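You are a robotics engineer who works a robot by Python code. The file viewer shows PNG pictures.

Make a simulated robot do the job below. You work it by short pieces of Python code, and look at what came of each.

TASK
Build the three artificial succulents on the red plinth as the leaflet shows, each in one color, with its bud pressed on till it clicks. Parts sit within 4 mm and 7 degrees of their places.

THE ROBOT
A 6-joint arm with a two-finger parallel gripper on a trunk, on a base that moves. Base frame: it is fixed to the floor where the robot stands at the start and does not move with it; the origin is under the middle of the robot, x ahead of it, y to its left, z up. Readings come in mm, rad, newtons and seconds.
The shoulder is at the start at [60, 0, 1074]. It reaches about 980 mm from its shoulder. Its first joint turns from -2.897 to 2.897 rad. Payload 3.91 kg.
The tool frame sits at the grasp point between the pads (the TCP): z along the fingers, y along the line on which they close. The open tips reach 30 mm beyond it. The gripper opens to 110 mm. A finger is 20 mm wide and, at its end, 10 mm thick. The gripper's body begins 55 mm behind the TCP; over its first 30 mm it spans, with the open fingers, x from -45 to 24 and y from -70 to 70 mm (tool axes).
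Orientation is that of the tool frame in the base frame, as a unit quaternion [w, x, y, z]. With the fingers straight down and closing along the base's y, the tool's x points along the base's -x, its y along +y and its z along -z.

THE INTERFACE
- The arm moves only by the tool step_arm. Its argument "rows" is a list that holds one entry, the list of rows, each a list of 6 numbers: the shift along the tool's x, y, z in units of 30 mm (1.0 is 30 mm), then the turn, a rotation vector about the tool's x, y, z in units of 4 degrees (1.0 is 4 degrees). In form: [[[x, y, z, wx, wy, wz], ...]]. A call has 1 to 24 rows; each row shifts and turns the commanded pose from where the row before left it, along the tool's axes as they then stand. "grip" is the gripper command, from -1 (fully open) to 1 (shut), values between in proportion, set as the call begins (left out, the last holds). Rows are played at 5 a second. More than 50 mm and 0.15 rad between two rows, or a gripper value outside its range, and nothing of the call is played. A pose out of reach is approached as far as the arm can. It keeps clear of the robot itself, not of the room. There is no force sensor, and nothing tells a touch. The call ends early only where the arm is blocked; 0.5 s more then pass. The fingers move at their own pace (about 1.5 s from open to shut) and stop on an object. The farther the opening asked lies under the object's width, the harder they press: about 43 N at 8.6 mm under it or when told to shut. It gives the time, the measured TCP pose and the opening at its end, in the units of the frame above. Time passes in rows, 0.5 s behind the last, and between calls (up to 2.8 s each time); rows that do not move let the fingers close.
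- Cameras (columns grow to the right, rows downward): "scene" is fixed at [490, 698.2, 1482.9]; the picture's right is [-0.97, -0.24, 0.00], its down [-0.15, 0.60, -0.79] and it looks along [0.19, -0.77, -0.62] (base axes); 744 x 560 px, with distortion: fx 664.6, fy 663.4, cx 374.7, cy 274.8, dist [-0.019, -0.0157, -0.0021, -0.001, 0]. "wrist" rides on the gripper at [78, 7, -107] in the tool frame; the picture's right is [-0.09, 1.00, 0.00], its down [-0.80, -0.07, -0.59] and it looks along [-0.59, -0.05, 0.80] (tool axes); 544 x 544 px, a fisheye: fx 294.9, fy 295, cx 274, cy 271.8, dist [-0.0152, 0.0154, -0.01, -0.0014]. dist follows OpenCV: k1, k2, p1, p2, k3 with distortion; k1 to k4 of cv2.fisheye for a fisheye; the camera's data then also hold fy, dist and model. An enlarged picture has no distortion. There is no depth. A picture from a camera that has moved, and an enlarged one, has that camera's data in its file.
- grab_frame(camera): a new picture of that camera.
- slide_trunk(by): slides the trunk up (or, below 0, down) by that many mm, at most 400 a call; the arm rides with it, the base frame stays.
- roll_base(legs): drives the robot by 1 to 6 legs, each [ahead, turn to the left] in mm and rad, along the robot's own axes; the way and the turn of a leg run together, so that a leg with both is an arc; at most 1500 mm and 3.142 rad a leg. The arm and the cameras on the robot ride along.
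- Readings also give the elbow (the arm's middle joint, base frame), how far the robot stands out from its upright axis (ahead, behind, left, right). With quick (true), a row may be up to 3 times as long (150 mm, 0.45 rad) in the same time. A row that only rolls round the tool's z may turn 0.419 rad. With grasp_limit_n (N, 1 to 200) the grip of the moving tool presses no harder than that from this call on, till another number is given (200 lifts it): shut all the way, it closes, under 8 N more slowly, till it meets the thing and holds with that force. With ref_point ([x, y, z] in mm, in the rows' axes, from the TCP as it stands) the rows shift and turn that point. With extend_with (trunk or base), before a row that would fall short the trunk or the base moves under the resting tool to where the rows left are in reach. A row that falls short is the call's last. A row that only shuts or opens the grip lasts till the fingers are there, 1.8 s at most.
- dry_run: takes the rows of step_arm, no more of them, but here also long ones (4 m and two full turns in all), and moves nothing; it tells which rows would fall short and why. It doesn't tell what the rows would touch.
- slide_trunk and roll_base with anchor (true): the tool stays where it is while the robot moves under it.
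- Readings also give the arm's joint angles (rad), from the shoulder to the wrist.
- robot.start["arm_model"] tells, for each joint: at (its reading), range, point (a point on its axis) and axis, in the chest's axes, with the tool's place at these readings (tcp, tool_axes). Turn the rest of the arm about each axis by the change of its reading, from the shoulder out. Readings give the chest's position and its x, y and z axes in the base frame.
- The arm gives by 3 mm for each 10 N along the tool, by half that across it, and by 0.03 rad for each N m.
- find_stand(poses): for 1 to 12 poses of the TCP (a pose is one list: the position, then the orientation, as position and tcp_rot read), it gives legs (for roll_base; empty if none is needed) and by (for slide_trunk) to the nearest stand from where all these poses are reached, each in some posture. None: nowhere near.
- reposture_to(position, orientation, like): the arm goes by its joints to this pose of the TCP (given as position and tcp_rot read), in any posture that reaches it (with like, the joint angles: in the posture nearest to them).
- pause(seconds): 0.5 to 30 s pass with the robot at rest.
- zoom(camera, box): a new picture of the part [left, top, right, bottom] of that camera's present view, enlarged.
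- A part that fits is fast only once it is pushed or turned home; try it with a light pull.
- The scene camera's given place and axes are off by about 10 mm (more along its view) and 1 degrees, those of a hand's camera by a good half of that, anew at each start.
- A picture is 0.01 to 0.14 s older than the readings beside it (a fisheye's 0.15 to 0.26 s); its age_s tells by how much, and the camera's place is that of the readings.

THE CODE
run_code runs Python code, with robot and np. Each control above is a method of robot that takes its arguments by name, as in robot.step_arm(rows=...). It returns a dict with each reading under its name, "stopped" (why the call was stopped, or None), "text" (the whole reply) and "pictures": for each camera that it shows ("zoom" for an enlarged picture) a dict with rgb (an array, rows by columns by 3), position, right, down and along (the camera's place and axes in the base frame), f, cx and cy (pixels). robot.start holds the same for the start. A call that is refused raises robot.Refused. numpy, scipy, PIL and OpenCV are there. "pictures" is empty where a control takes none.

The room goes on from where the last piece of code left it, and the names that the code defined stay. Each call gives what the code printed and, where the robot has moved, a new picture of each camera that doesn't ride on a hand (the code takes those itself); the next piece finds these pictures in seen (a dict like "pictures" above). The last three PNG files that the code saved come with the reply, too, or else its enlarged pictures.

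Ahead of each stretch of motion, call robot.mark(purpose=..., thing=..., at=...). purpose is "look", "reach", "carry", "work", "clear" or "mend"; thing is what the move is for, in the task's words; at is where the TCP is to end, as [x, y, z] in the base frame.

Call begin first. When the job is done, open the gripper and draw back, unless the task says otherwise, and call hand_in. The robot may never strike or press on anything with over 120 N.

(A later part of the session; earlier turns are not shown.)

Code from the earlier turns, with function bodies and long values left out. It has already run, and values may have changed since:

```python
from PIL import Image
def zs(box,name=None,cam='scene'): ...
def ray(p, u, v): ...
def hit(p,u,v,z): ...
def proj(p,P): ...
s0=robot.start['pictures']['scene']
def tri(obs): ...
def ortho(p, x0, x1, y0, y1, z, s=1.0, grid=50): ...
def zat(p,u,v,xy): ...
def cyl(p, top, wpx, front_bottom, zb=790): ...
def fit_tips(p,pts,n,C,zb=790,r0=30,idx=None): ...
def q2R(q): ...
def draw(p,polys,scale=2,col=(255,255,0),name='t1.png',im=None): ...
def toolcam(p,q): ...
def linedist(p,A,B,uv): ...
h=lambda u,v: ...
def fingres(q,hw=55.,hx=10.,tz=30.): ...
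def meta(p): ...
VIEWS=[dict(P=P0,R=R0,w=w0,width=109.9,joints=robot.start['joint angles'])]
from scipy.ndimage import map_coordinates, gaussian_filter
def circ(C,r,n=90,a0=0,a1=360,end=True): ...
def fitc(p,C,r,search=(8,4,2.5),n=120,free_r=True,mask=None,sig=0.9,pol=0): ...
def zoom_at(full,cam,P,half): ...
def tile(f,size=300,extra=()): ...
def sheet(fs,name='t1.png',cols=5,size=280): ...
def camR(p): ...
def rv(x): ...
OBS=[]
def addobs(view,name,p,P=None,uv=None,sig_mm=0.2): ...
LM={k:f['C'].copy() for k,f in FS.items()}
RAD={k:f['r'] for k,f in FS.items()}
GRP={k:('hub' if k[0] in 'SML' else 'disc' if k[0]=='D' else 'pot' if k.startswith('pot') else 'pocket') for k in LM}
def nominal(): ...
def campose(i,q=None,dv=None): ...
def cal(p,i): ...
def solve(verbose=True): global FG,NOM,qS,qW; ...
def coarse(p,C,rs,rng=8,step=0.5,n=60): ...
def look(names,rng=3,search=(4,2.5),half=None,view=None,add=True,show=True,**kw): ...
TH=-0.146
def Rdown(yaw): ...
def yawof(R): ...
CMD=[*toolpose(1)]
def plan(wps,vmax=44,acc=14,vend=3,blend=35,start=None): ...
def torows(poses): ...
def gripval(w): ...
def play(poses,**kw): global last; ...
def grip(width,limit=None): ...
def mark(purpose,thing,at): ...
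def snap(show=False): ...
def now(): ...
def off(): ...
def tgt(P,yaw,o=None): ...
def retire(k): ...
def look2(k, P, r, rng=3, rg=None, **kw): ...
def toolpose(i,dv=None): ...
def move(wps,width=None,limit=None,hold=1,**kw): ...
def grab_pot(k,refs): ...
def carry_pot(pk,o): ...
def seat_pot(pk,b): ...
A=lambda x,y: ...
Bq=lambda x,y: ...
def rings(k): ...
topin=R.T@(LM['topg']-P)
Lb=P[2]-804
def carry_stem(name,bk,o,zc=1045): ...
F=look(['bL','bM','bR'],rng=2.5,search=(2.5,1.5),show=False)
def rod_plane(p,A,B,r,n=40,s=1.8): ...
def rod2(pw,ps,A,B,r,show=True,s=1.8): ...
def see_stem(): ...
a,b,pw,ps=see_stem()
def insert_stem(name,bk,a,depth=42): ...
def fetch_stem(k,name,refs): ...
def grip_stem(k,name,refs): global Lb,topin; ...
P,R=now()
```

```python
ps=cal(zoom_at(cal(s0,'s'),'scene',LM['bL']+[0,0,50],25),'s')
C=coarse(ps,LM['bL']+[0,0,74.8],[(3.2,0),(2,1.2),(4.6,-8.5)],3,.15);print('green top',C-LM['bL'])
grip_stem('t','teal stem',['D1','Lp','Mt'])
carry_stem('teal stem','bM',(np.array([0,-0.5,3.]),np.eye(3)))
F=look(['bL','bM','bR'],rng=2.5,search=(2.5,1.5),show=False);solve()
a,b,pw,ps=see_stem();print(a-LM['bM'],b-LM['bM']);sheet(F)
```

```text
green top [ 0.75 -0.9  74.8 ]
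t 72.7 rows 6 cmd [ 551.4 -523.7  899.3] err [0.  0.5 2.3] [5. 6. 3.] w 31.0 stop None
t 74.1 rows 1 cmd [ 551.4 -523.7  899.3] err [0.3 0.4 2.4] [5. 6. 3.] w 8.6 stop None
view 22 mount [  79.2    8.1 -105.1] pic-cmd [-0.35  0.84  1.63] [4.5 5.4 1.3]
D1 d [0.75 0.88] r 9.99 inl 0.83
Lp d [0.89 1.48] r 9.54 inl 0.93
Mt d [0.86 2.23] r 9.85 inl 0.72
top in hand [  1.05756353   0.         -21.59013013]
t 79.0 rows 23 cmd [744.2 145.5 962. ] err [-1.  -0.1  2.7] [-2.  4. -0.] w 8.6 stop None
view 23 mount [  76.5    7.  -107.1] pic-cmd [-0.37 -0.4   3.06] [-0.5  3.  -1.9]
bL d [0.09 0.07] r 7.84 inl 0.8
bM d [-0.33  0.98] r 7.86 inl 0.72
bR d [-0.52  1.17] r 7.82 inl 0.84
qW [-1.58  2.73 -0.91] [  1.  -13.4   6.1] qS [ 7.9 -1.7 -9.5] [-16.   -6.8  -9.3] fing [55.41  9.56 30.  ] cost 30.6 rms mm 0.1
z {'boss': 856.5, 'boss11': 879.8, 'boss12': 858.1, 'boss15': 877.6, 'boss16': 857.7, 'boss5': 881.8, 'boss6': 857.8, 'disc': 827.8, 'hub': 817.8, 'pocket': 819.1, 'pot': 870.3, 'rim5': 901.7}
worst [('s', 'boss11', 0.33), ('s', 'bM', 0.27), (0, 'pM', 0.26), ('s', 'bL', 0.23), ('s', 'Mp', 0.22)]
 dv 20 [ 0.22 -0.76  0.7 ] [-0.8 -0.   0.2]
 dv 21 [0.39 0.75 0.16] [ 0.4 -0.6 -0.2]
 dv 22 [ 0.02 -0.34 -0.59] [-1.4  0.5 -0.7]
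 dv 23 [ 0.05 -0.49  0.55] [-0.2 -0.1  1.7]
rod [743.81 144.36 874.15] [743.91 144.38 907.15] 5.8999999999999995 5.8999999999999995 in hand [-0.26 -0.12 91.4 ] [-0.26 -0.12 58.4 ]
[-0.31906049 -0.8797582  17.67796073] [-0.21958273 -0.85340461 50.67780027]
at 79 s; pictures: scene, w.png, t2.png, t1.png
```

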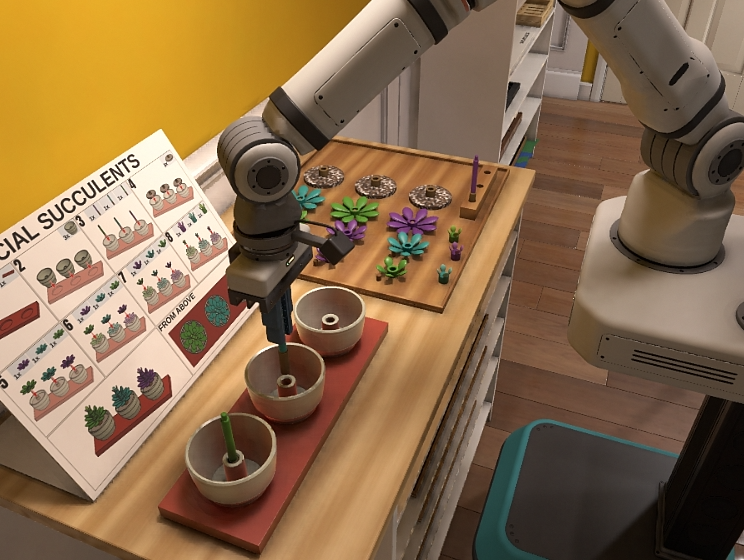

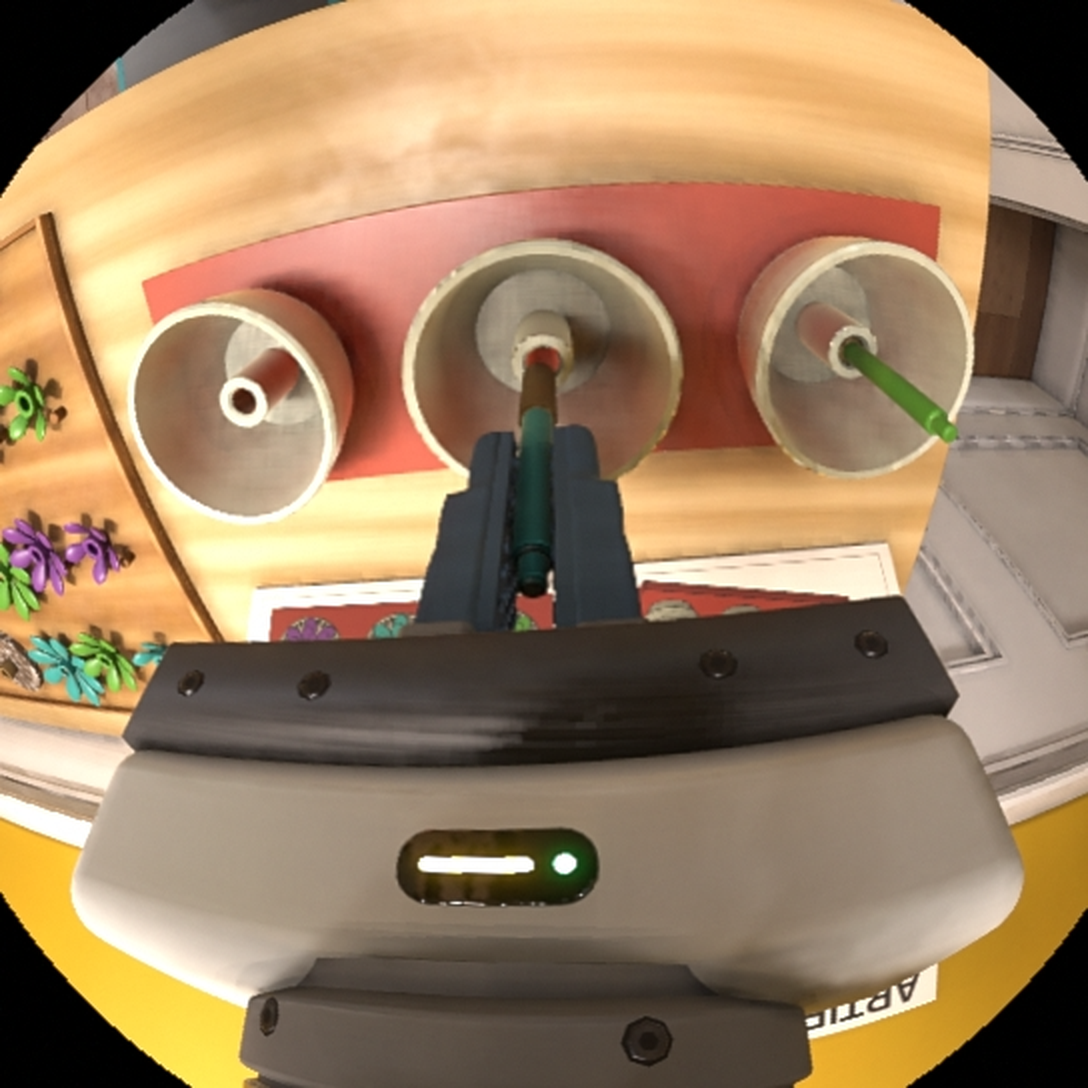

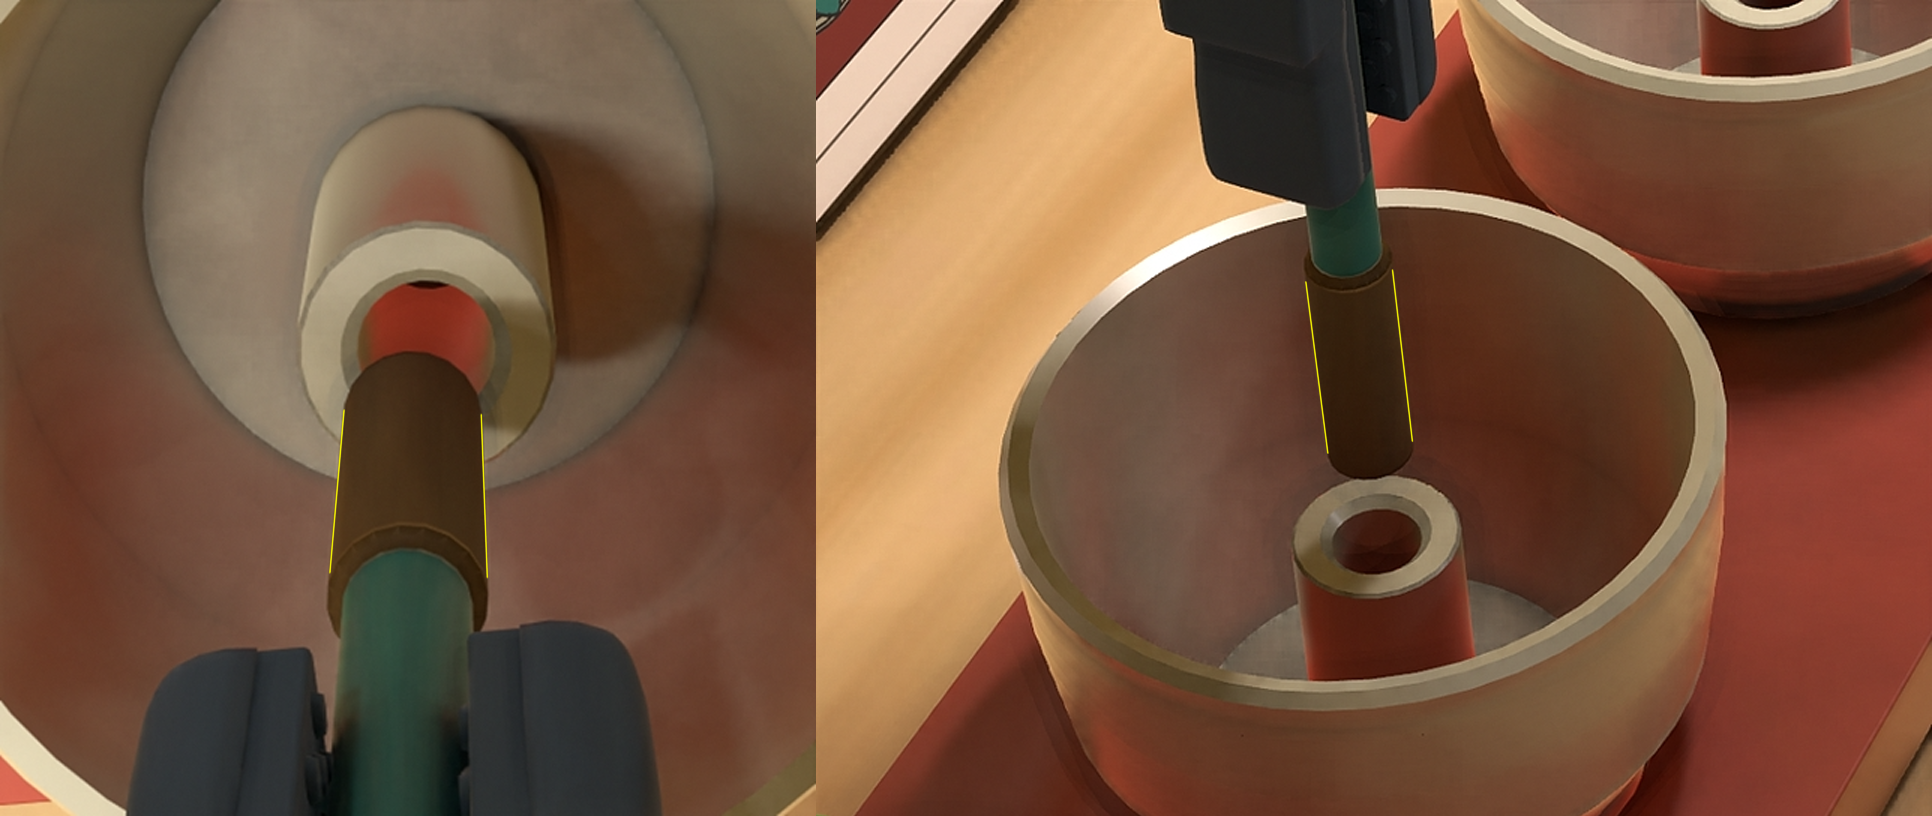

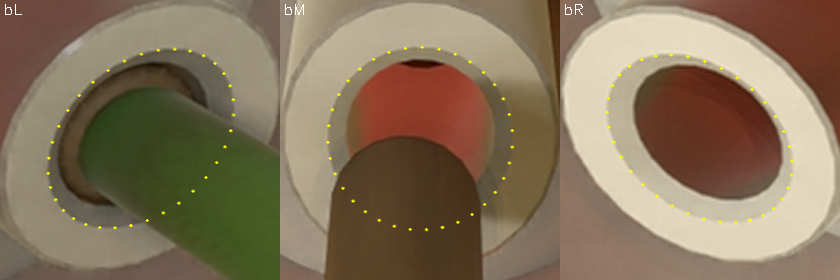

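```python
insert_stem('teal stem','bM',a,depth=42.5)
```

```text
t 81.3 rows 10 cmd [744.5 146.3 906.8] err [ 0.6 -1.2  3.3] [ 1. -1. -2.] w 8.6 stop None
view 24 mount [  77.5    6.7 -106.9] pic-cmd [ 0.57 -1.66  3.45] [ 0.3 -0.3 -3. ]
bL d [ 1.4  -0.98] r 7.88 inl 0.8
bR d [ 0.5  -1.33] r 7.86 inl 0.97
tool-target [ 0.24  0.14 -0.44] off [-0.11 -0.74  3.16] was [-0.35 -0.88  3.6 ]
at 81 s; pictures: scene, t2.png
```

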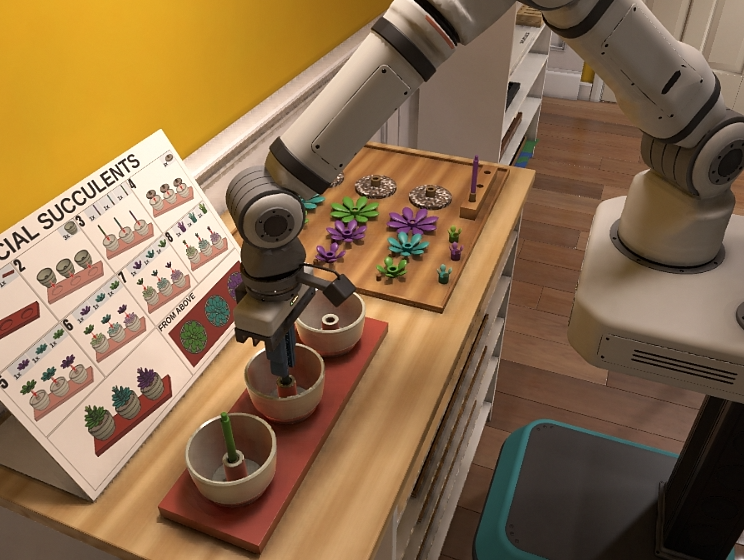

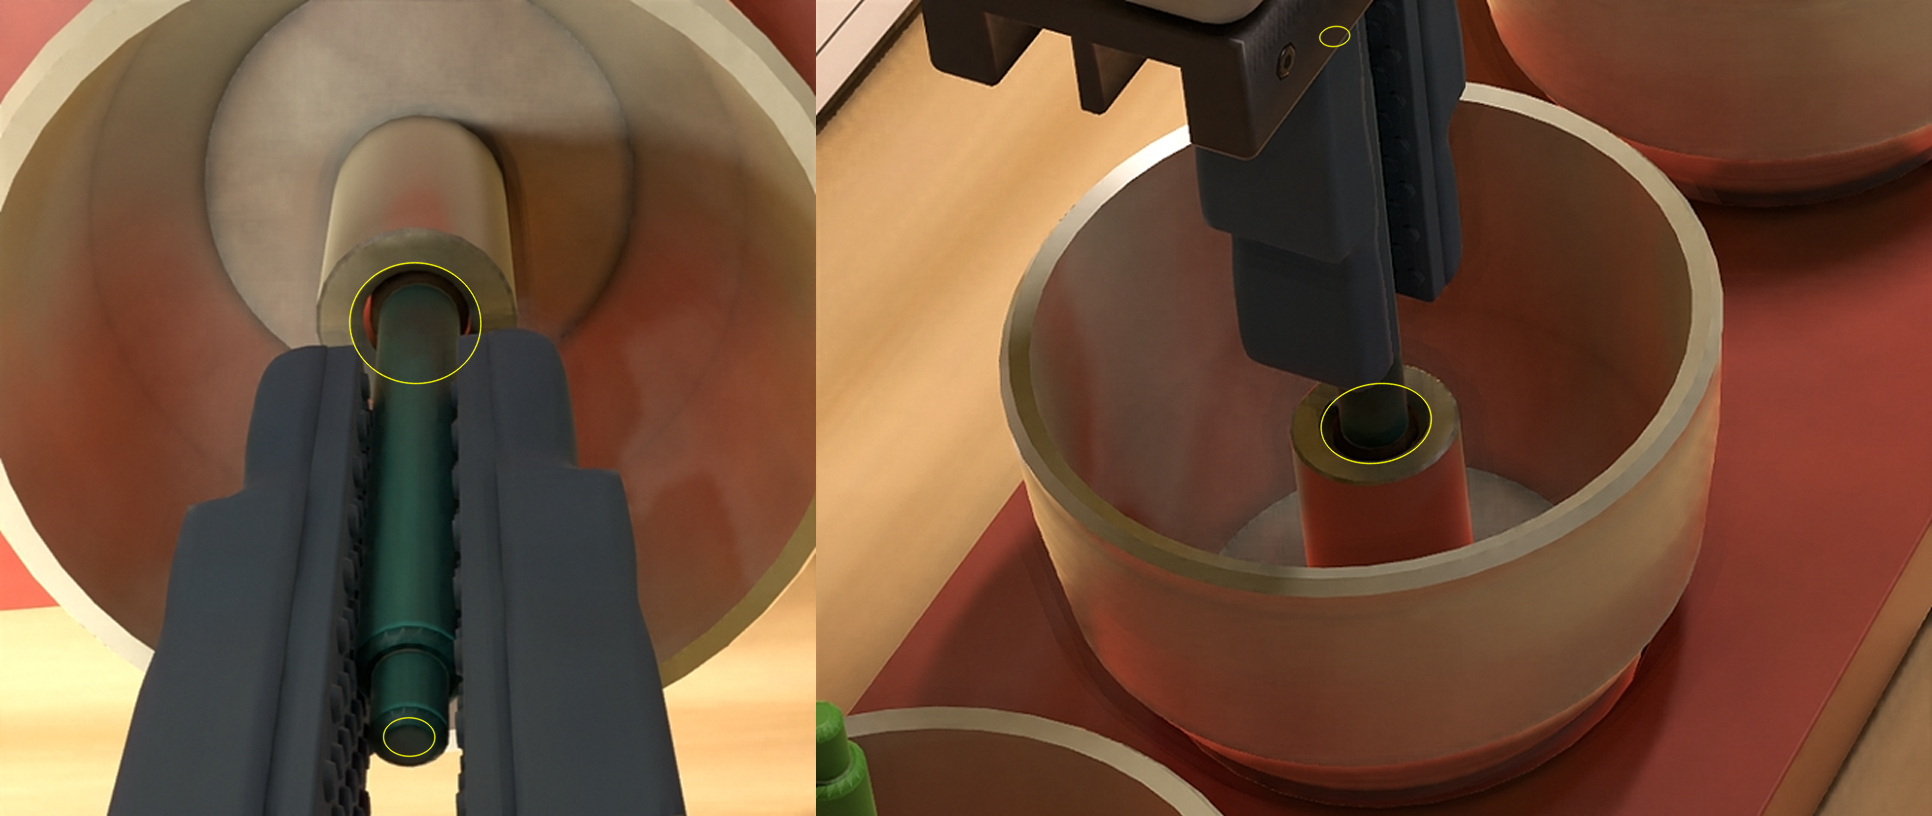

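```python
P,R=now();mark('clear','teal stem',P+[0,0,80]);grip(30)
fetch_stem('p','purple stem',['Lp','Mt','Sg'])
grip_stem('p','purple stem',['Lp','Mt','Sg'])
carry_stem('purple stem','bR',(np.array([0,-0.5,3.]),np.eye(3)),zc=1003)
F=look(['bM','bR','Sg','Sp'],rng=2.5,search=(2.5,1.5),show=False);solve()
a,b,pw,ps=see_stem();print(a-LM['bR'],b-LM['bR']);sheet(F)
```

```text
t 82.1 rows 1 cmd [744.5 146.3 906.8] err [ 0.8 -1.2  3. ] [ 1. -1. -2.] w 30.7 stop None
t 86.6 rows 20 cmd [ 568.4 -404.8  961.3] err [ 0.3 -3.1  2.6] [ 0.  4. -0.] w 30.7 stop None
view 25 mount [  78.4    8.9 -105.6] pic-cmd [ 0.11 -2.25  2.13] [1.  3.2 0.2]
Lp d [ 0.29 -0.69] r 9.47 inl 0.86
Mt d [ 0.21 -0.62] r 9.52 inl 0.88
Sg d [ 0.08 -0.4 ] r 9.49 inl 1.0
stem top d [0.3 0. ]
t 88.1 rows 6 cmd [ 567.4 -403.4  899.8] err [ 0.2 -2.3  1.8] [ 2.  7. -0.] w 30.7 stop None
t 89.5 rows 1 cmd [ 567.4 -403.4  899.8] err [ 0.6 -2.3  1.7] [ 5.  1. -2.] w 8.3 stop None
view 26 mount [  78.7    8.  -106.5] pic-cmd [ 0.22 -2.1   1.72] [ 4.2 -0.1 -2.9]
Lp d [ 0.04 -0.63] r 9.45 inl 0.88
Mt d [ 0.24 -0.54] r 9.55 inl 0.89
Sg d [ 0.13 -0.66] r 9.5 inl 0.99
top in hand [  0.03876447   0.         -20.22876781]
t 93.2 rows 18 cmd [723.4  16.7 963. ] err [ 2.2 -1.9  2.5] [-4.  4. -2.] w 8.3 stop None
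view 27 mount [  77.7    6.9 -105.3] pic-cmd [ 2.14 -2.16  1.83] [-1.9  4.6 -3. ]
bM d [-0.06  0.69] r 7.81 inl 0.8
bR d [-0.26  1.49] r 7.83 inl 0.75
Sg d [0.15 1.8 ] r 9.38 inl 0.98
Sp d [-0.28  1.78] r 9.39 inl 1.0
qW [-1.58  2.73 -0.91] [  0.9 -13.4   6.2] qS [  8.3  -1.8 -10. ] [-16.3  -6.8  -9.5] fing [55.41  9.56 30.  ] cost 35.9 rms mm 0.1
z {'boss': 856.6, 'boss11': 879.8, 'boss12': 858.2, 'boss15': 877.6, 'boss16': 857.7, 'boss5': 882.0, 'boss6': 857.9, 'disc': 827.9, 'hub': 817.9, 'pocket': 819.2, 'pot': 870.3, 'rim5': 901.8}
worst [('s', 'boss11', 0.35), (0, 'pM', 0.28), ('s', 'bM', 0.25), ('s', 'bR', 0.22), ('s', 'Mp', 0.22)]
 dv 24 [-0.67  1.07 -0.38] [0.2 0.3 1.8]
 dv 25 [-0.09  0.52 -0.15] [ 0.5  0.2 -0.2]
 dv 26 [-0.11  0.47  0.03] [0.2 0.  0.6]
 dv 27 [-0.11 -0.8   0.72] [-0.8  0.2  0.2]
rod [725.27  13.36 873.04] [725.43  13.44 906.04] 6.0 5.8999999999999995 in hand [-0.32 -0.15 92.57] [-0.32 -0.15 59.57]
[ 1.98717232 -3.35908047 16.44357514] [ 2.14641941 -3.27008804 49.44307091]
at 93 s; pictures: scene, w.png, t2.png, t1.png
```

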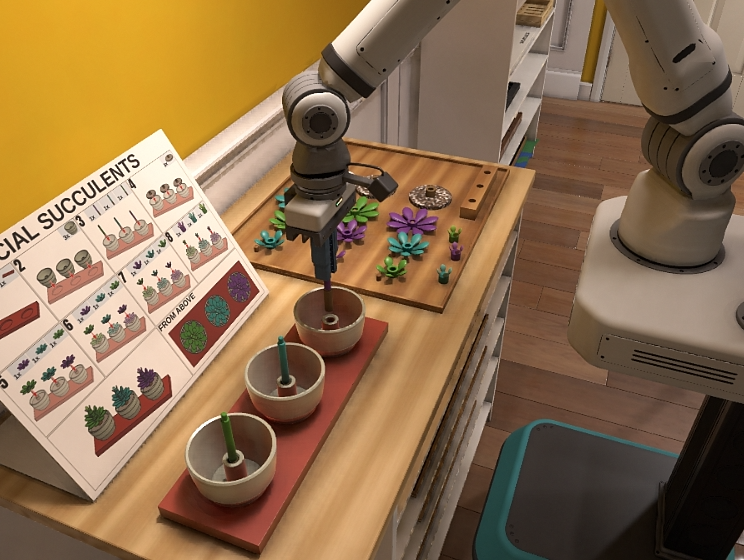

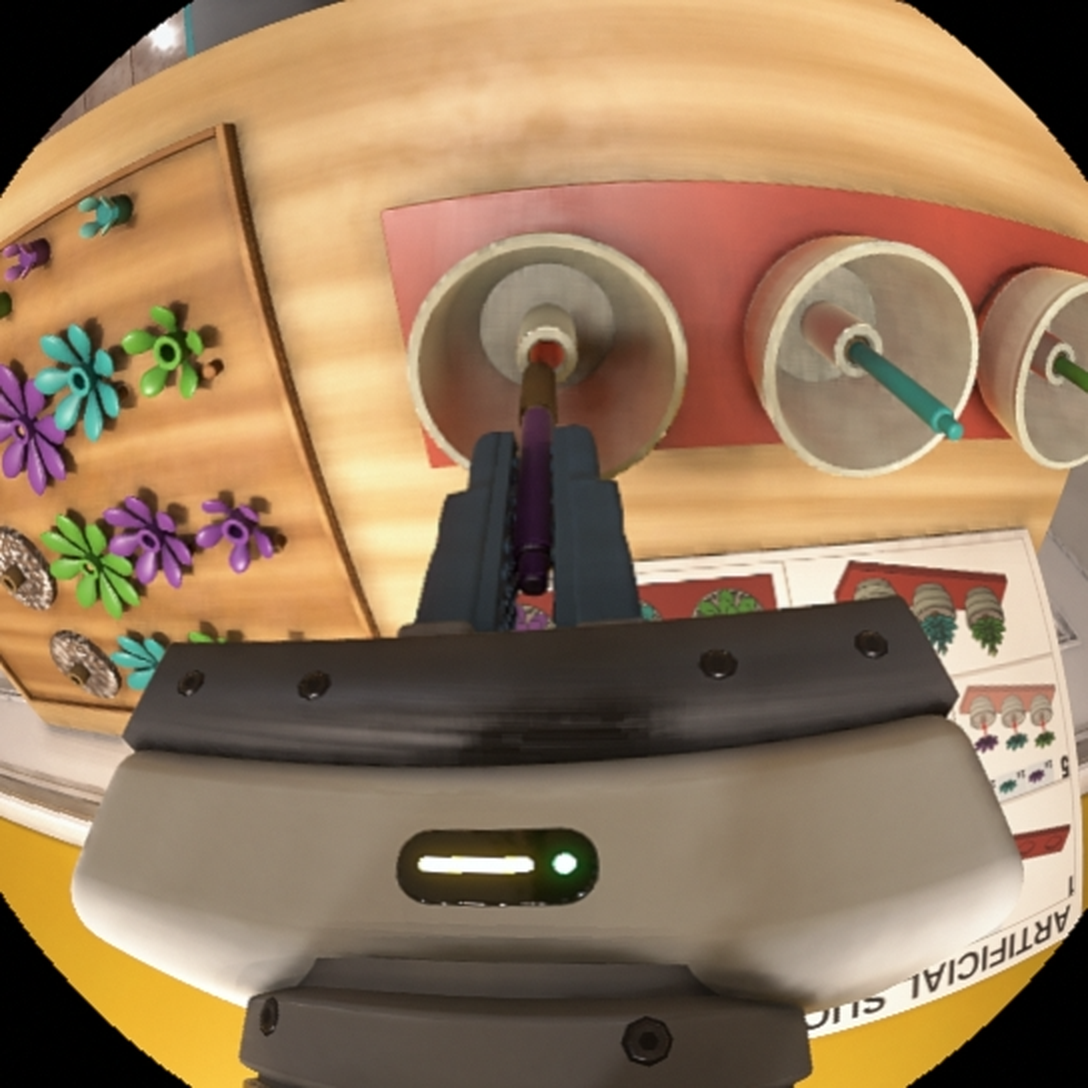

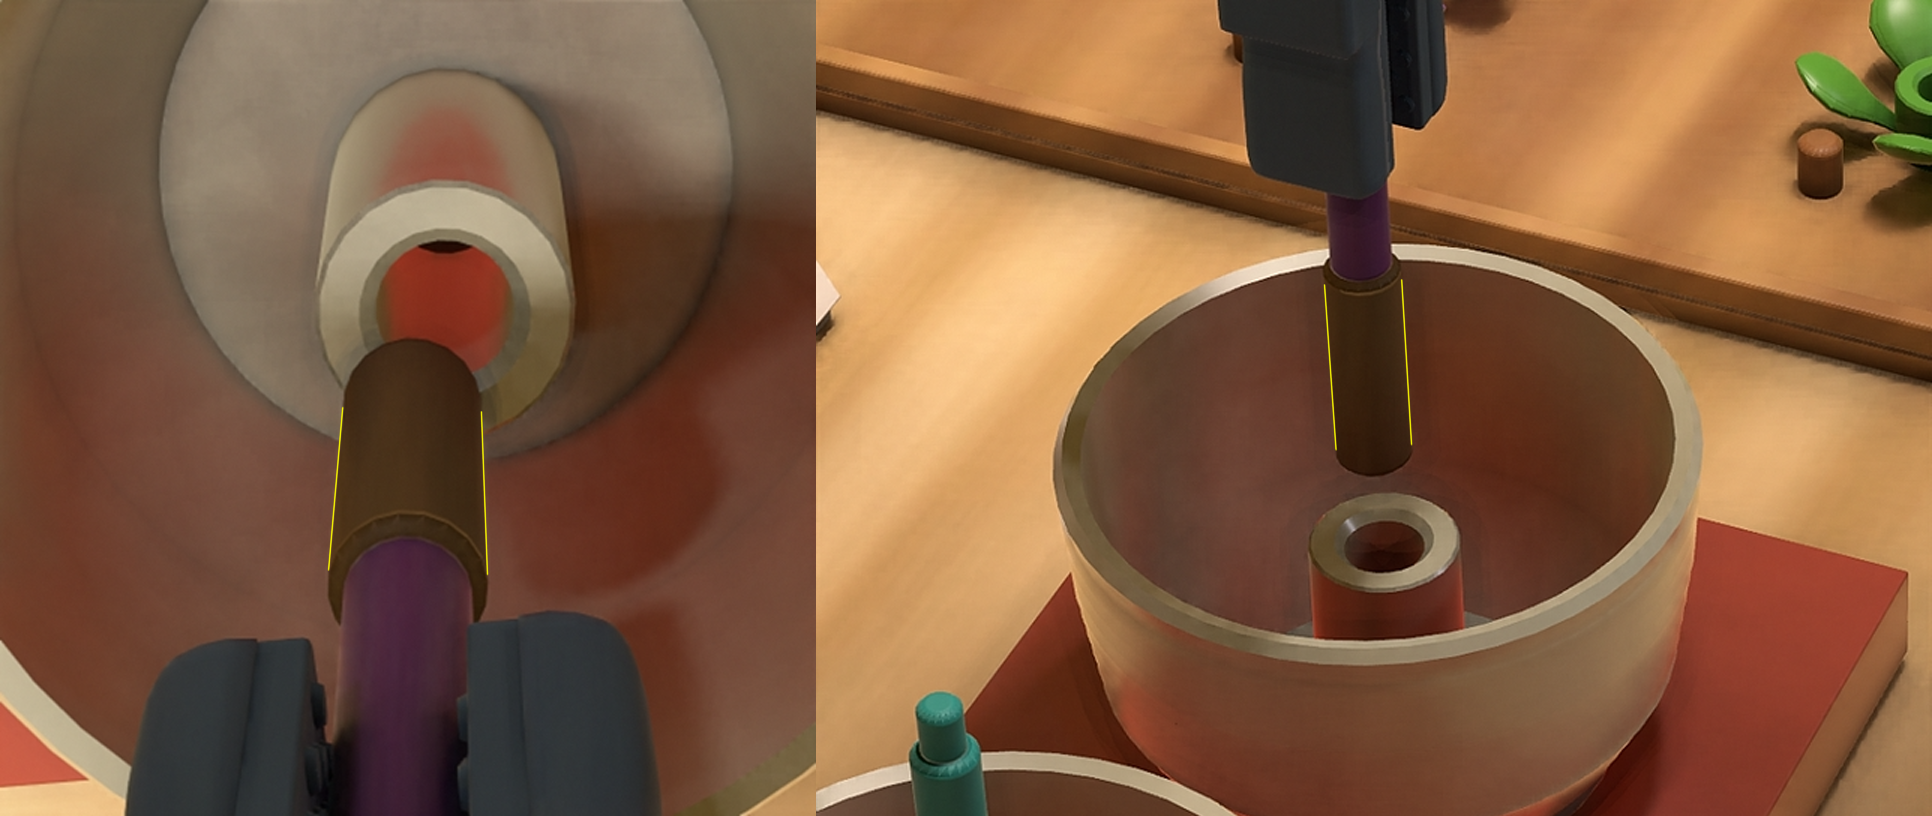

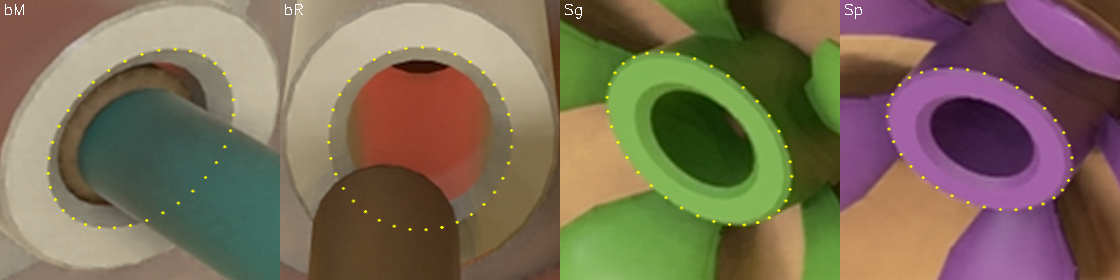

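```python
insert_stem('purple stem','bR',a,depth=42.5)
```

```text
t 95.3 rows 10 cmd [721.4  20.1 909.1] err [ 0.8 -2.   3.3] [-5. -1. -3.] w 8.3 stop None
view 28 mount [  77.1    8.3 -106. ] pic-cmd [ 1.16 -1.71  3.06] [-5.5 -1.4 -4.6]
bM d [0.32 1.31] r 7.88 inl 0.79
tool-target [-0.87  0.59  0.11] off [ 1.16 -2.37  2.67] was [ 2.03 -2.95  2.56]
at 95 s; pictures: scene, t2.png
```

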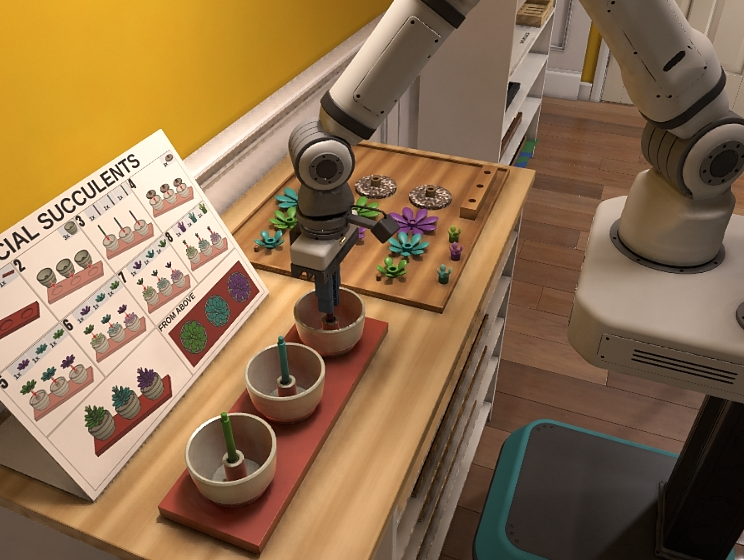

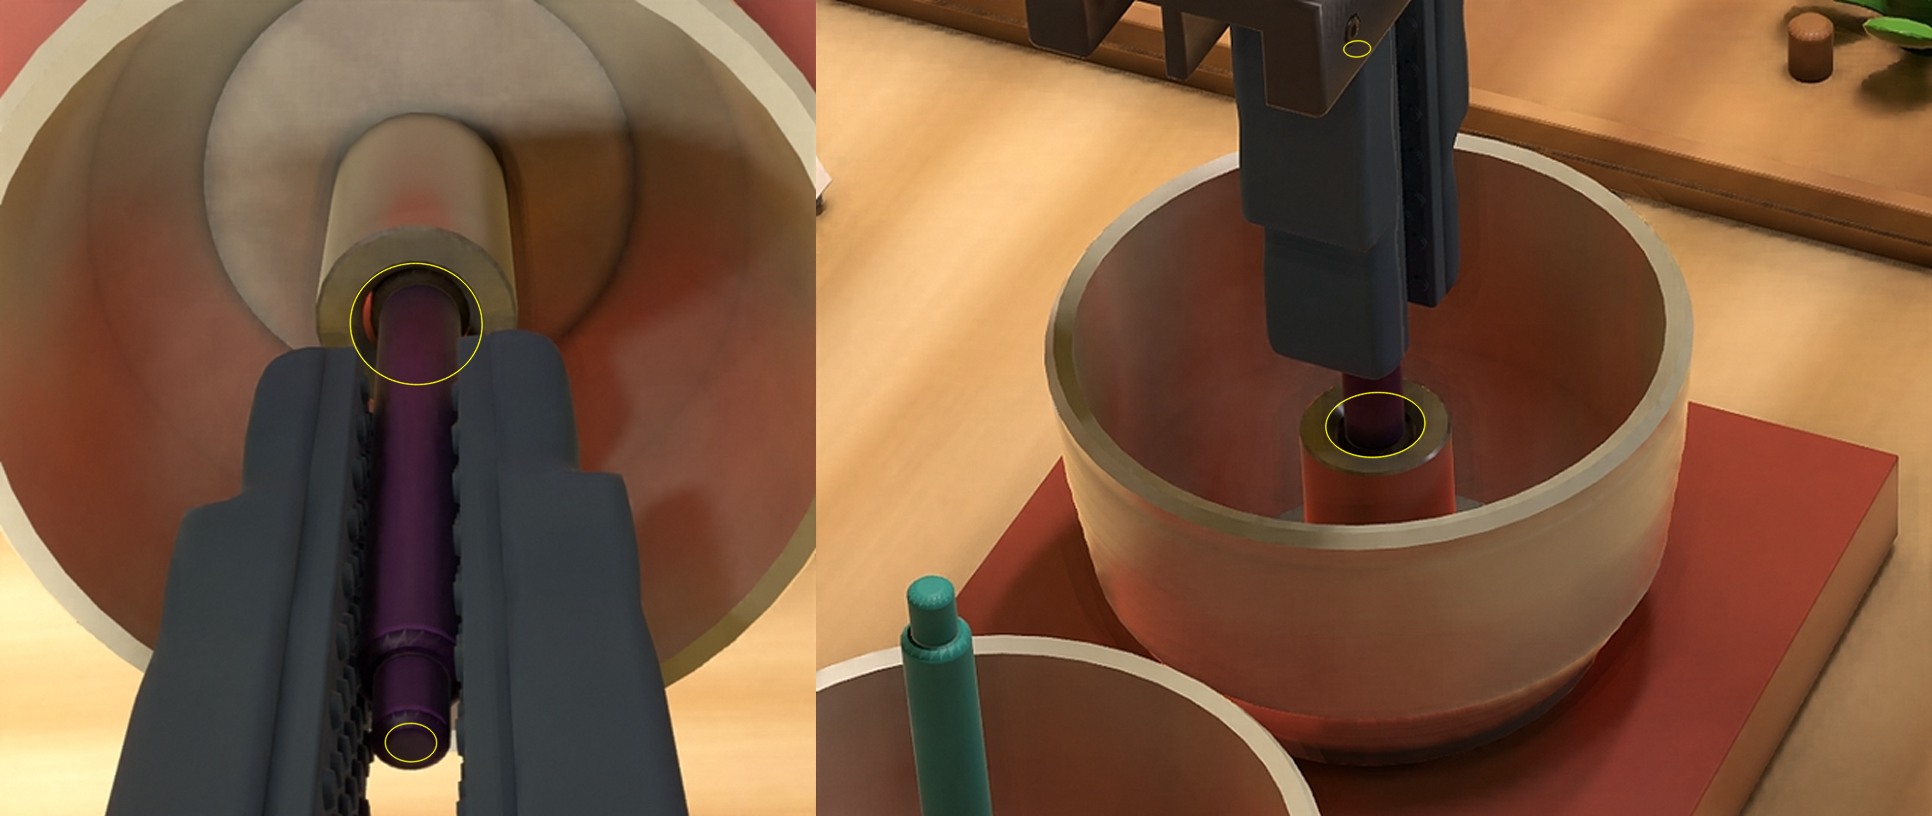

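```python
TOPR=[(3.2,-1.2),(2,0),(4.6,-9.7)]
def look_top(k,view=None,rng=3,rg=TOPR,add=True):
    i=len(VIEWS)-1 if view is None else view;full=s0 if i=='s' else VIEWS[i]['w']
    p=cal(zoom_at(cal(full,i),'scene' if i=='s' else 'wrist',LM[k],12),i)
    C=coarse(p,LM[k],rg,rng,.2);C=coarse(p,C,rg,.3,.05)
    print(k,i,'d',(C-LM[k])[:2].round(2))
    if add:addobs(i,k,p,C)
    return dict(C=C-[0,0,1.2],r=3.2,p=p)
F={}
for s in 'LM':
    LM['t'+s]=LM['b'+s]+[0,0,76];RAD['t'+s]=3.2;GRP['t'+s]='stemtop'
    F['s'+s]=look_top('t'+s,'s')
F['wM']=look_top('tM')
solve()
P,R=now();mark('clear','purple stem',P+[0,0,80]);grip(34)
def hover(k,name,dz,yaw=TH,o=None,zc=985,width=None,h=26):
    # go from the plinth to above a part in the tray; TCP at grasp is LM[k]+dz
    G=LM[k]+[0,0,dz];o=o or (np.array([0.,-1,2.]),np.eye(3));mark('reach',name,G)
    y0=yawof(CMD[1])
    move([([CMD[0][0],CMD[0][1],zc],y0,14),([CMD[0][0]+(G[0]-CMD[0][0])*.55,-110,zc],(y0+yaw)/2,60),tgt(G+[0,0,h+45],yaw,o)+(35,),tgt(G+[0,0,h],yaw,o)],width=width)
    snap()
hover('D1','soil disc',16.6)
F.update(look(['D1','Lp','Mt'],rng=3,show=False))
LM['tR']=LM['bR']+[0,0,76];RAD['tR']=3.2;GRP['tR']='stemtop';LM['tR'][2]=LM['tM'][2]
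F['sR']=look_top('tR','s');solve();sheet(F,cols=4)
P,R=now();print('rel',R.T@(LM['D1']-P),[(LM['t'+s]-LM['b'+s]).round(2) for s in 'LMR'])
i=len(VIEWS)-1;p=cal(zoom_at(cal(VIEWS[i]['w'],i),'wrist',LM['D1'],50),i)
draw(p,[circ(LM['D1']-[0,0,16],41.6),circ(LM['D1']-[0,0,16],10)],name='t2.png');
```

```text
tL s d [ 0.4  -0.65]
tM s d [0.   0.55]
tM 28 d [-0.75 -1.15]
qW [-1.59  2.74 -0.92] [  0.9 -13.3   6.2] qS [  8.3  -1.9 -10.2] [-16.4  -6.8  -9.5] fing [55.41  9.55 30.  ] cost 36.8 rms mm 0.1
z {'boss': 856.7, 'boss11': 879.9, 'boss12': 858.2, 'boss15': 877.7, 'boss16': 857.7, 'boss5': 882.0, 'boss6': 858.0, 'disc': 827.8, 'hub': 817.8, 'pocket': 819.3, 'pot': 870.3, 'rim5': 901.8, 'stemtop': 932.0}
worst [('s', 'boss11', 0.36), (0, 'pM', 0.3), ('s', 'bM', 0.24), (11, 'boss11', 0.22), ('s', 'Mp', 0.22)]
 dv 25 [-0.09  0.53 -0.14] [ 0.5  0.2 -0.2]
 dv 26 [-0.11  0.48  0.04] [0.2 0.  0.6]
 dv 27 [-0.11 -0.64  0.82] [-0.8  0.3  0.2]
 dv 28 [ 0.01 -0.71 -0.3 ] [-0.5  0.2 -0.1]
t 96.5 rows 1 cmd [721.4  20.1 909.1] err [ 1.7 -0.5  3. ] [5. 0. 3.] w 34.5 stop None
t 100.4 rows 18 cmd [ 651.4 -431.   868.4] err [-0.5 -0.9  0.5] [ 0.  0. -4.] w 34.5 stop None
view 29 mount [  77.3    7.6 -106.2] pic-cmd [-0.25 -0.73  0.3 ] [ 0.4  0.3 -1.7]
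D1 d [-0.18  0.24] r 9.9 inl 0.88
Lp d [-0.38 -0.27] r 9.4 inl 0.91
Mt d [-0.42 -0.84] r 9.48 inl 0.99
tR s d [0.05 0.1 ]
qW [-1.6   2.73 -0.92] [  0.9 -13.3   6.2] qS [  8.2  -1.9 -10.1] [-16.3  -6.9  -9.5] fing [55.41  9.55 30.  ] cost 37.4 rms mm 0.1
z {'boss': 856.8, 'boss11': 879.9, 'boss12': 858.2, 'boss15': 877.8, 'boss16': 857.7, 'boss5': 882.0, 'boss6': 858.0, 'disc': 827.8, 'hub': 817.8, 'pocket': 819.3, 'pot': 870.2, 'rim5': 901.9, 'stemtop': 932.0}
worst [('s', 'boss11', 0.36), (0, 'pM', 0.3), ('s', 'bM', 0.24), ('s', 'Mp', 0.22), (11, 'boss11', 0.22)]
 dv 26 [-0.11  0.49 -0.  ] [0.1 0.  0.6]
 dv 27 [-0.11 -0.63  0.8 ] [-0.8  0.3  0.2]
 dv 28 [ 0.01 -0.71 -0.31] [-0.5  0.2 -0.1]
 dv 29 [-0.07 -0.13  0.55] [ 0.9 -0.1 -0.3]
rel [-0.37332325 -0.12036946 41.51074232] [array([ 0.75, -1.24, 75.24]), array([ 0.26, -0.15, 75.24]), array([5.000e-02, 1.000e-01, 7.524e+01])]
at 100 s; pictures: scene, t1.png, t2.png
```

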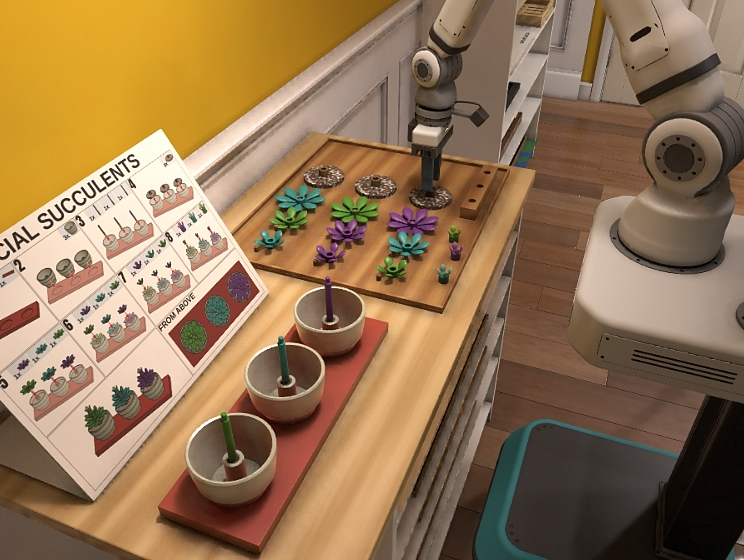

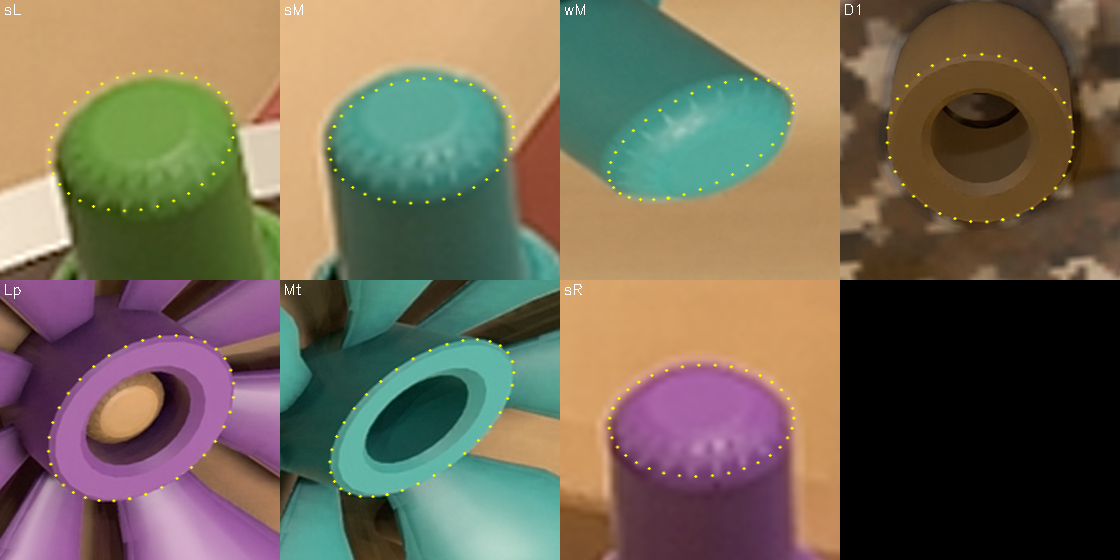

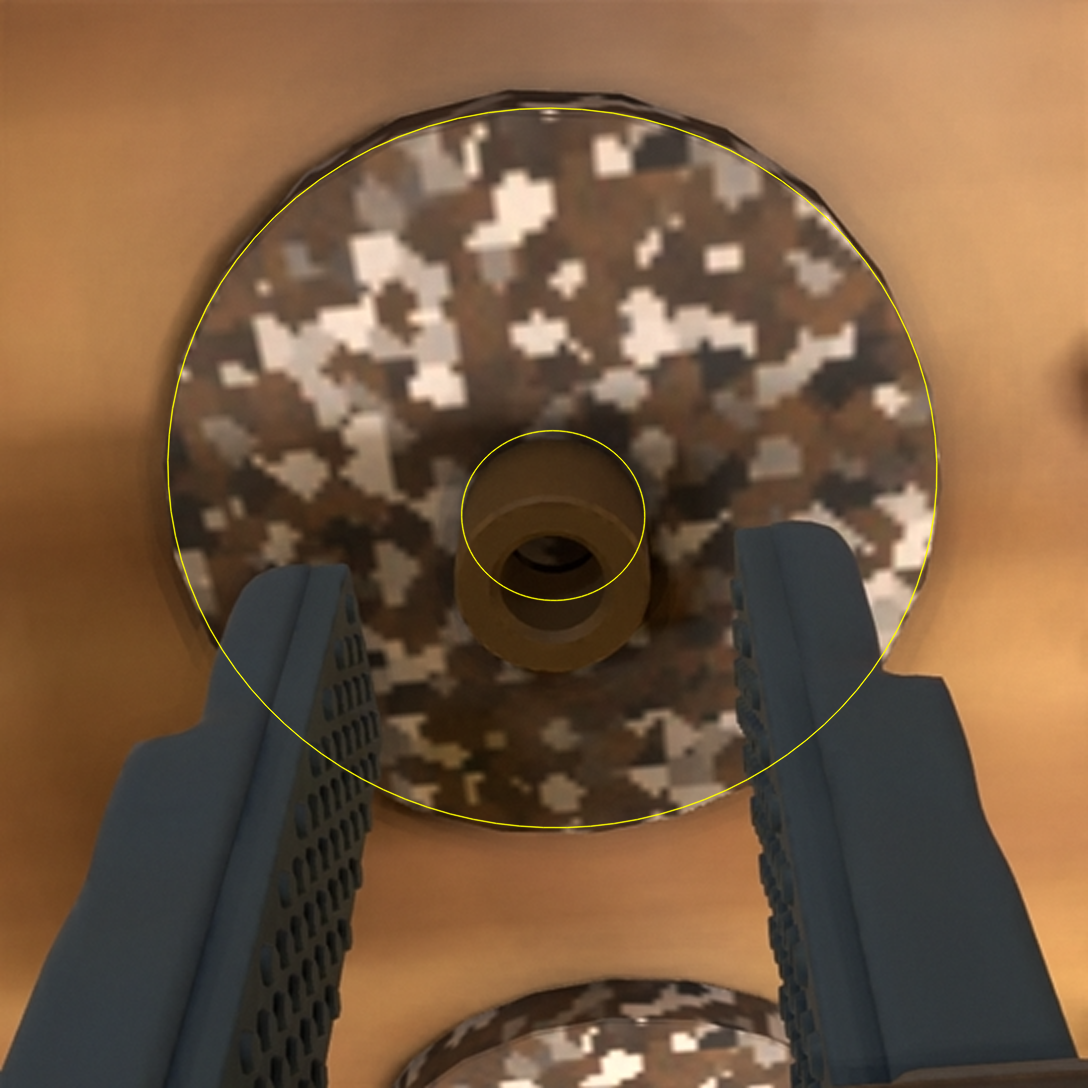

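```python
def edge_search(p,C,polys,rng,step,sig=1.2):
    img=gaussian_filter((p['rgb']/255.)**0.7,(sig,sig,0));gy,gx=np.gradient(img,axis=(0,1));H,W=img.shape[:2]
    g=np.arange(-rng,rng+.001,step);D=np.array([(a,b,0) for a in g for b in g]);sc=np.zeros(len(D))
    for Q,wt in polys:
        Q=Q+C;uv=proj(p,Q);t=np.gradient(uv,axis=0);t/=np.linalg.norm(t,axis=1)[:,None]
        U=proj(p,(Q[None]+D[:,None]).reshape(-1,3)).reshape(len(D),len(Q),2)
        m=np.sqrt(sum((map_coordinates(gx[...,c],[U[...,1],U[...,0]],order=1)*t[None,:,1]-map_coordinates(gy[...,c],[U[...,1],U[...,0]],order=1)*t[None,:,0])**2 for c in range(3)))
        sc+=wt*np.sqrt(m).mean(1)
    return C+D[sc.argmax()],sc.max()
def top_polys(p,C,shaft=True):
    d=C-p['position'];az=np.degrees(np.arctan2(d[1],d[0]));n=np.array([-d[1],d[0],0]);n/=np.linalg.norm(n)
    ln=lambda r,z0,z1:[(sg*r*n+np.linspace(z0,z1,15)[:,None]*np.array([0,0,1.]),.7) for sg in(1,-1)]
    el=np.degrees(np.arcsin(-d[2]/np.linalg.norm(d)))
    P=[(circ([0,0,0],1.95,40),.6),(circ([0,0,-1.05],3.0,25,az-90,az+90),1),(circ([0,0,-1.05],3.0,25,az+90,az+270),.4)]+ln(3.0,-1.5,-5)
    if shaft:P+=ln(4.5,-11,-17)+[(circ([0,0,-10],4.5,25,az+90,az+270),.5)]
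    return P
def look_top(k,view=None,rng=2.5,add=True,shaft=True):
    i=len(VIEWS)-1 if view is None else view;full=s0 if i=='s' else VIEWS[i]['w']
    p=cal(zoom_at(cal(full,i),'scene' if i=='s' else 'wrist',LM[k]-[0,0,4],14),i)
    po=top_polys(p,LM[k],shaft);C,_=edge_search(p,LM[k],po,rng,.2);C,sc=edge_search(p,C,po,.3,.05)
    print(k,i,'d',(C-LM[k])[:2].round(2),'score',round(sc,2))
    if add:addobs(i,k,p,C)
    return dict(C=C-[0,0,1.05],r=3.0,p=p)
OBS[:]=[o for o in OBS if o[1] not in('tL','tM','tR')]
F={'s'+s:look_top('t'+s,'s') for s in 'LMR'}
pm=cal(F0['p'],28) if False else None
for s in 'LMR':
    LM['r'+s]=LM['b'+s]+[0,0,20];RAD['r'+s]=46;GRP['r'+s]='rim'
F.update(look(['rL','rM','rR'],view='s',rng=1.5,show=False));solve(False);sheet(F,cols=3,size=350)
print([(LM['t'+s]-LM['b'+s]).round(2) for s in 'LMR'],[(LM['r'+s]-LM['b'+s]).round(2) for s in 'LMR'])
def take(k,name,dz,yaw=TH,limit=20,wrange=(17,21),refs=(),side=(0,0)):
    G=LM[k]+[0,0,dz]+Rdown(yaw)@[side[0],side[1],0];mark('reach',name,G);P,R=now()
    move([tgt(G+[0,0,(P[2]-G[2])*.7],yaw)+(3,),tgt(G,yaw)],vmax=12,acc=6,vend=2,hold=0)
    r=grip(0,limit=limit);snap()
    F=look(list(refs),rng=3,show=False);solve(False);P,R=now();old=LM[k].copy();retire(k)
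    f=look([k],rng=4,add=False,show=False)[k];F[k]=f;sheet(F)
    inh=R.T@(f['C']-P);print('in hand',inh.round(2),'moved',(f['C']-old).round(2))
    if not wrange[0]<r['width']<wrange[1]: raise RuntimeError('grip width')
    return inh
inh=take('D1','soil disc',16.6,refs=['Lp','Mt'])
```

```text
tL s d [-0.2   0.15] score 1.53
tM s d [ 0.5 -0.5] score 1.74
tR s d [0.05 0.2 ] score 1.51
rL d [ 0.37 -0.93] r 46.12 inl 0.97
rM d [ 0.41 -0.33] r 46.11 inl 0.98
rR d [ 0.16 -0.13] r 46.09 inl 0.97
[array([ 0.57, -1.11, 75.24]), array([ 0.79, -0.7 , 75.24]), array([ 0.12,  0.25, 75.24])] [array([ 0.39, -0.94, 20.  ]), array([ 0.43, -0.35, 20.  ]), array([ 0.17, -0.16, 20.  ])]
t 101.4 rows 4 cmd [ 651.7 -431.1  843.5] err [-0.2 -0.9  2.2] [ 1.  0. -6.] w 34.5 stop None
t 102.8 rows 1 cmd [ 651.7 -431.1  843.5] err [ 0.1 -0.1  1.7] [ 1.  0. -6.] w 19.1 stop None
view 30 mount [  78.5    6.1 -106.3] pic-cmd [-0.43 -0.55  1.54] [ 2.6  1.1 -4.7]
Lp d [0.23 0.8 ] r 9.49 inl 0.93
Mt d [0.3  1.16] r 9.61 inl 0.85
D1 d [-0.41 -0.17] r 9.96 inl 0.78
in hand [ 0.33 -0.07 16.91] moved [-0.41 -0.17  0.  ]
at 103 s; pictures: scene, t1.png
```

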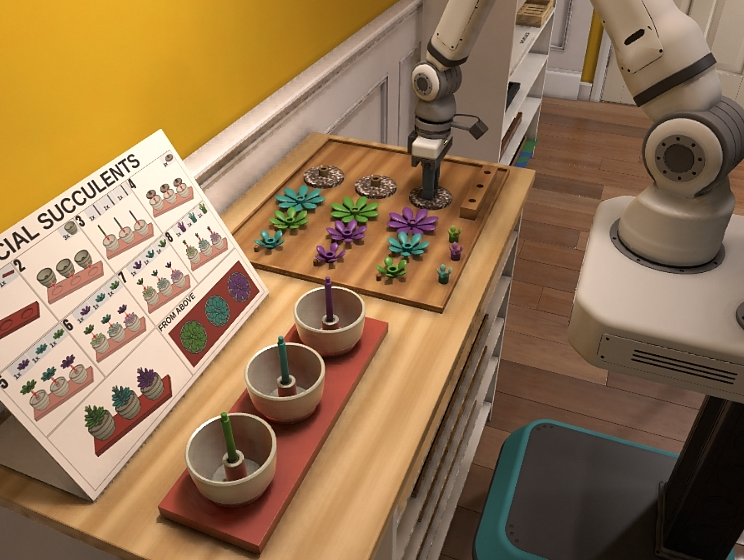

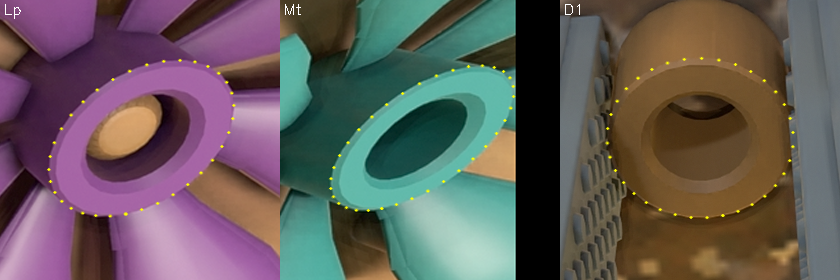

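```python
def bring(name,s,inh,H,zfinal,yaw=TH,o=None,gap=7,clear=22):
    # inh: hub top in the tool frame; H: hub top to underside
    P,R=now();y0=yawof(R);S=LM['t'+s];o=o or (np.array([.5,-1,3.]),np.eye(3))
    base=S-Rdown(yaw)@(inh+[0,0,H]);mark('carry',name,[base[0],base[1],zfinal+inh[2]+H])
    zc=base[2]+clear
    mid=P+(base-P)*((-110-P[1])/(base[1]-P[1]));mid[2]=zc
    move([tgt(P+[0,0,55],y0)+(30,),tgt(mid,yaw,o)+(70,),tgt([base[0],base[1],zc],yaw,o)+(14,),tgt(base+[0,0,gap],yaw,o)])
    snap(True)
bring('soil disc','L',inh,24,856.8)
```

```text
t 107.6 rows 23 cmd [763.2 273.5 976.9] err [ 1.3 -1.6  1.2] [ 0.  0. -4.] w 19.0 stop None
view 31 mount [  79.1    7.5 -107.2] pic-cmd [ 0.57 -1.35  1.55] [ 0.5  0.2 -2.6]
at 108 s; pictures: scene, w.png
```

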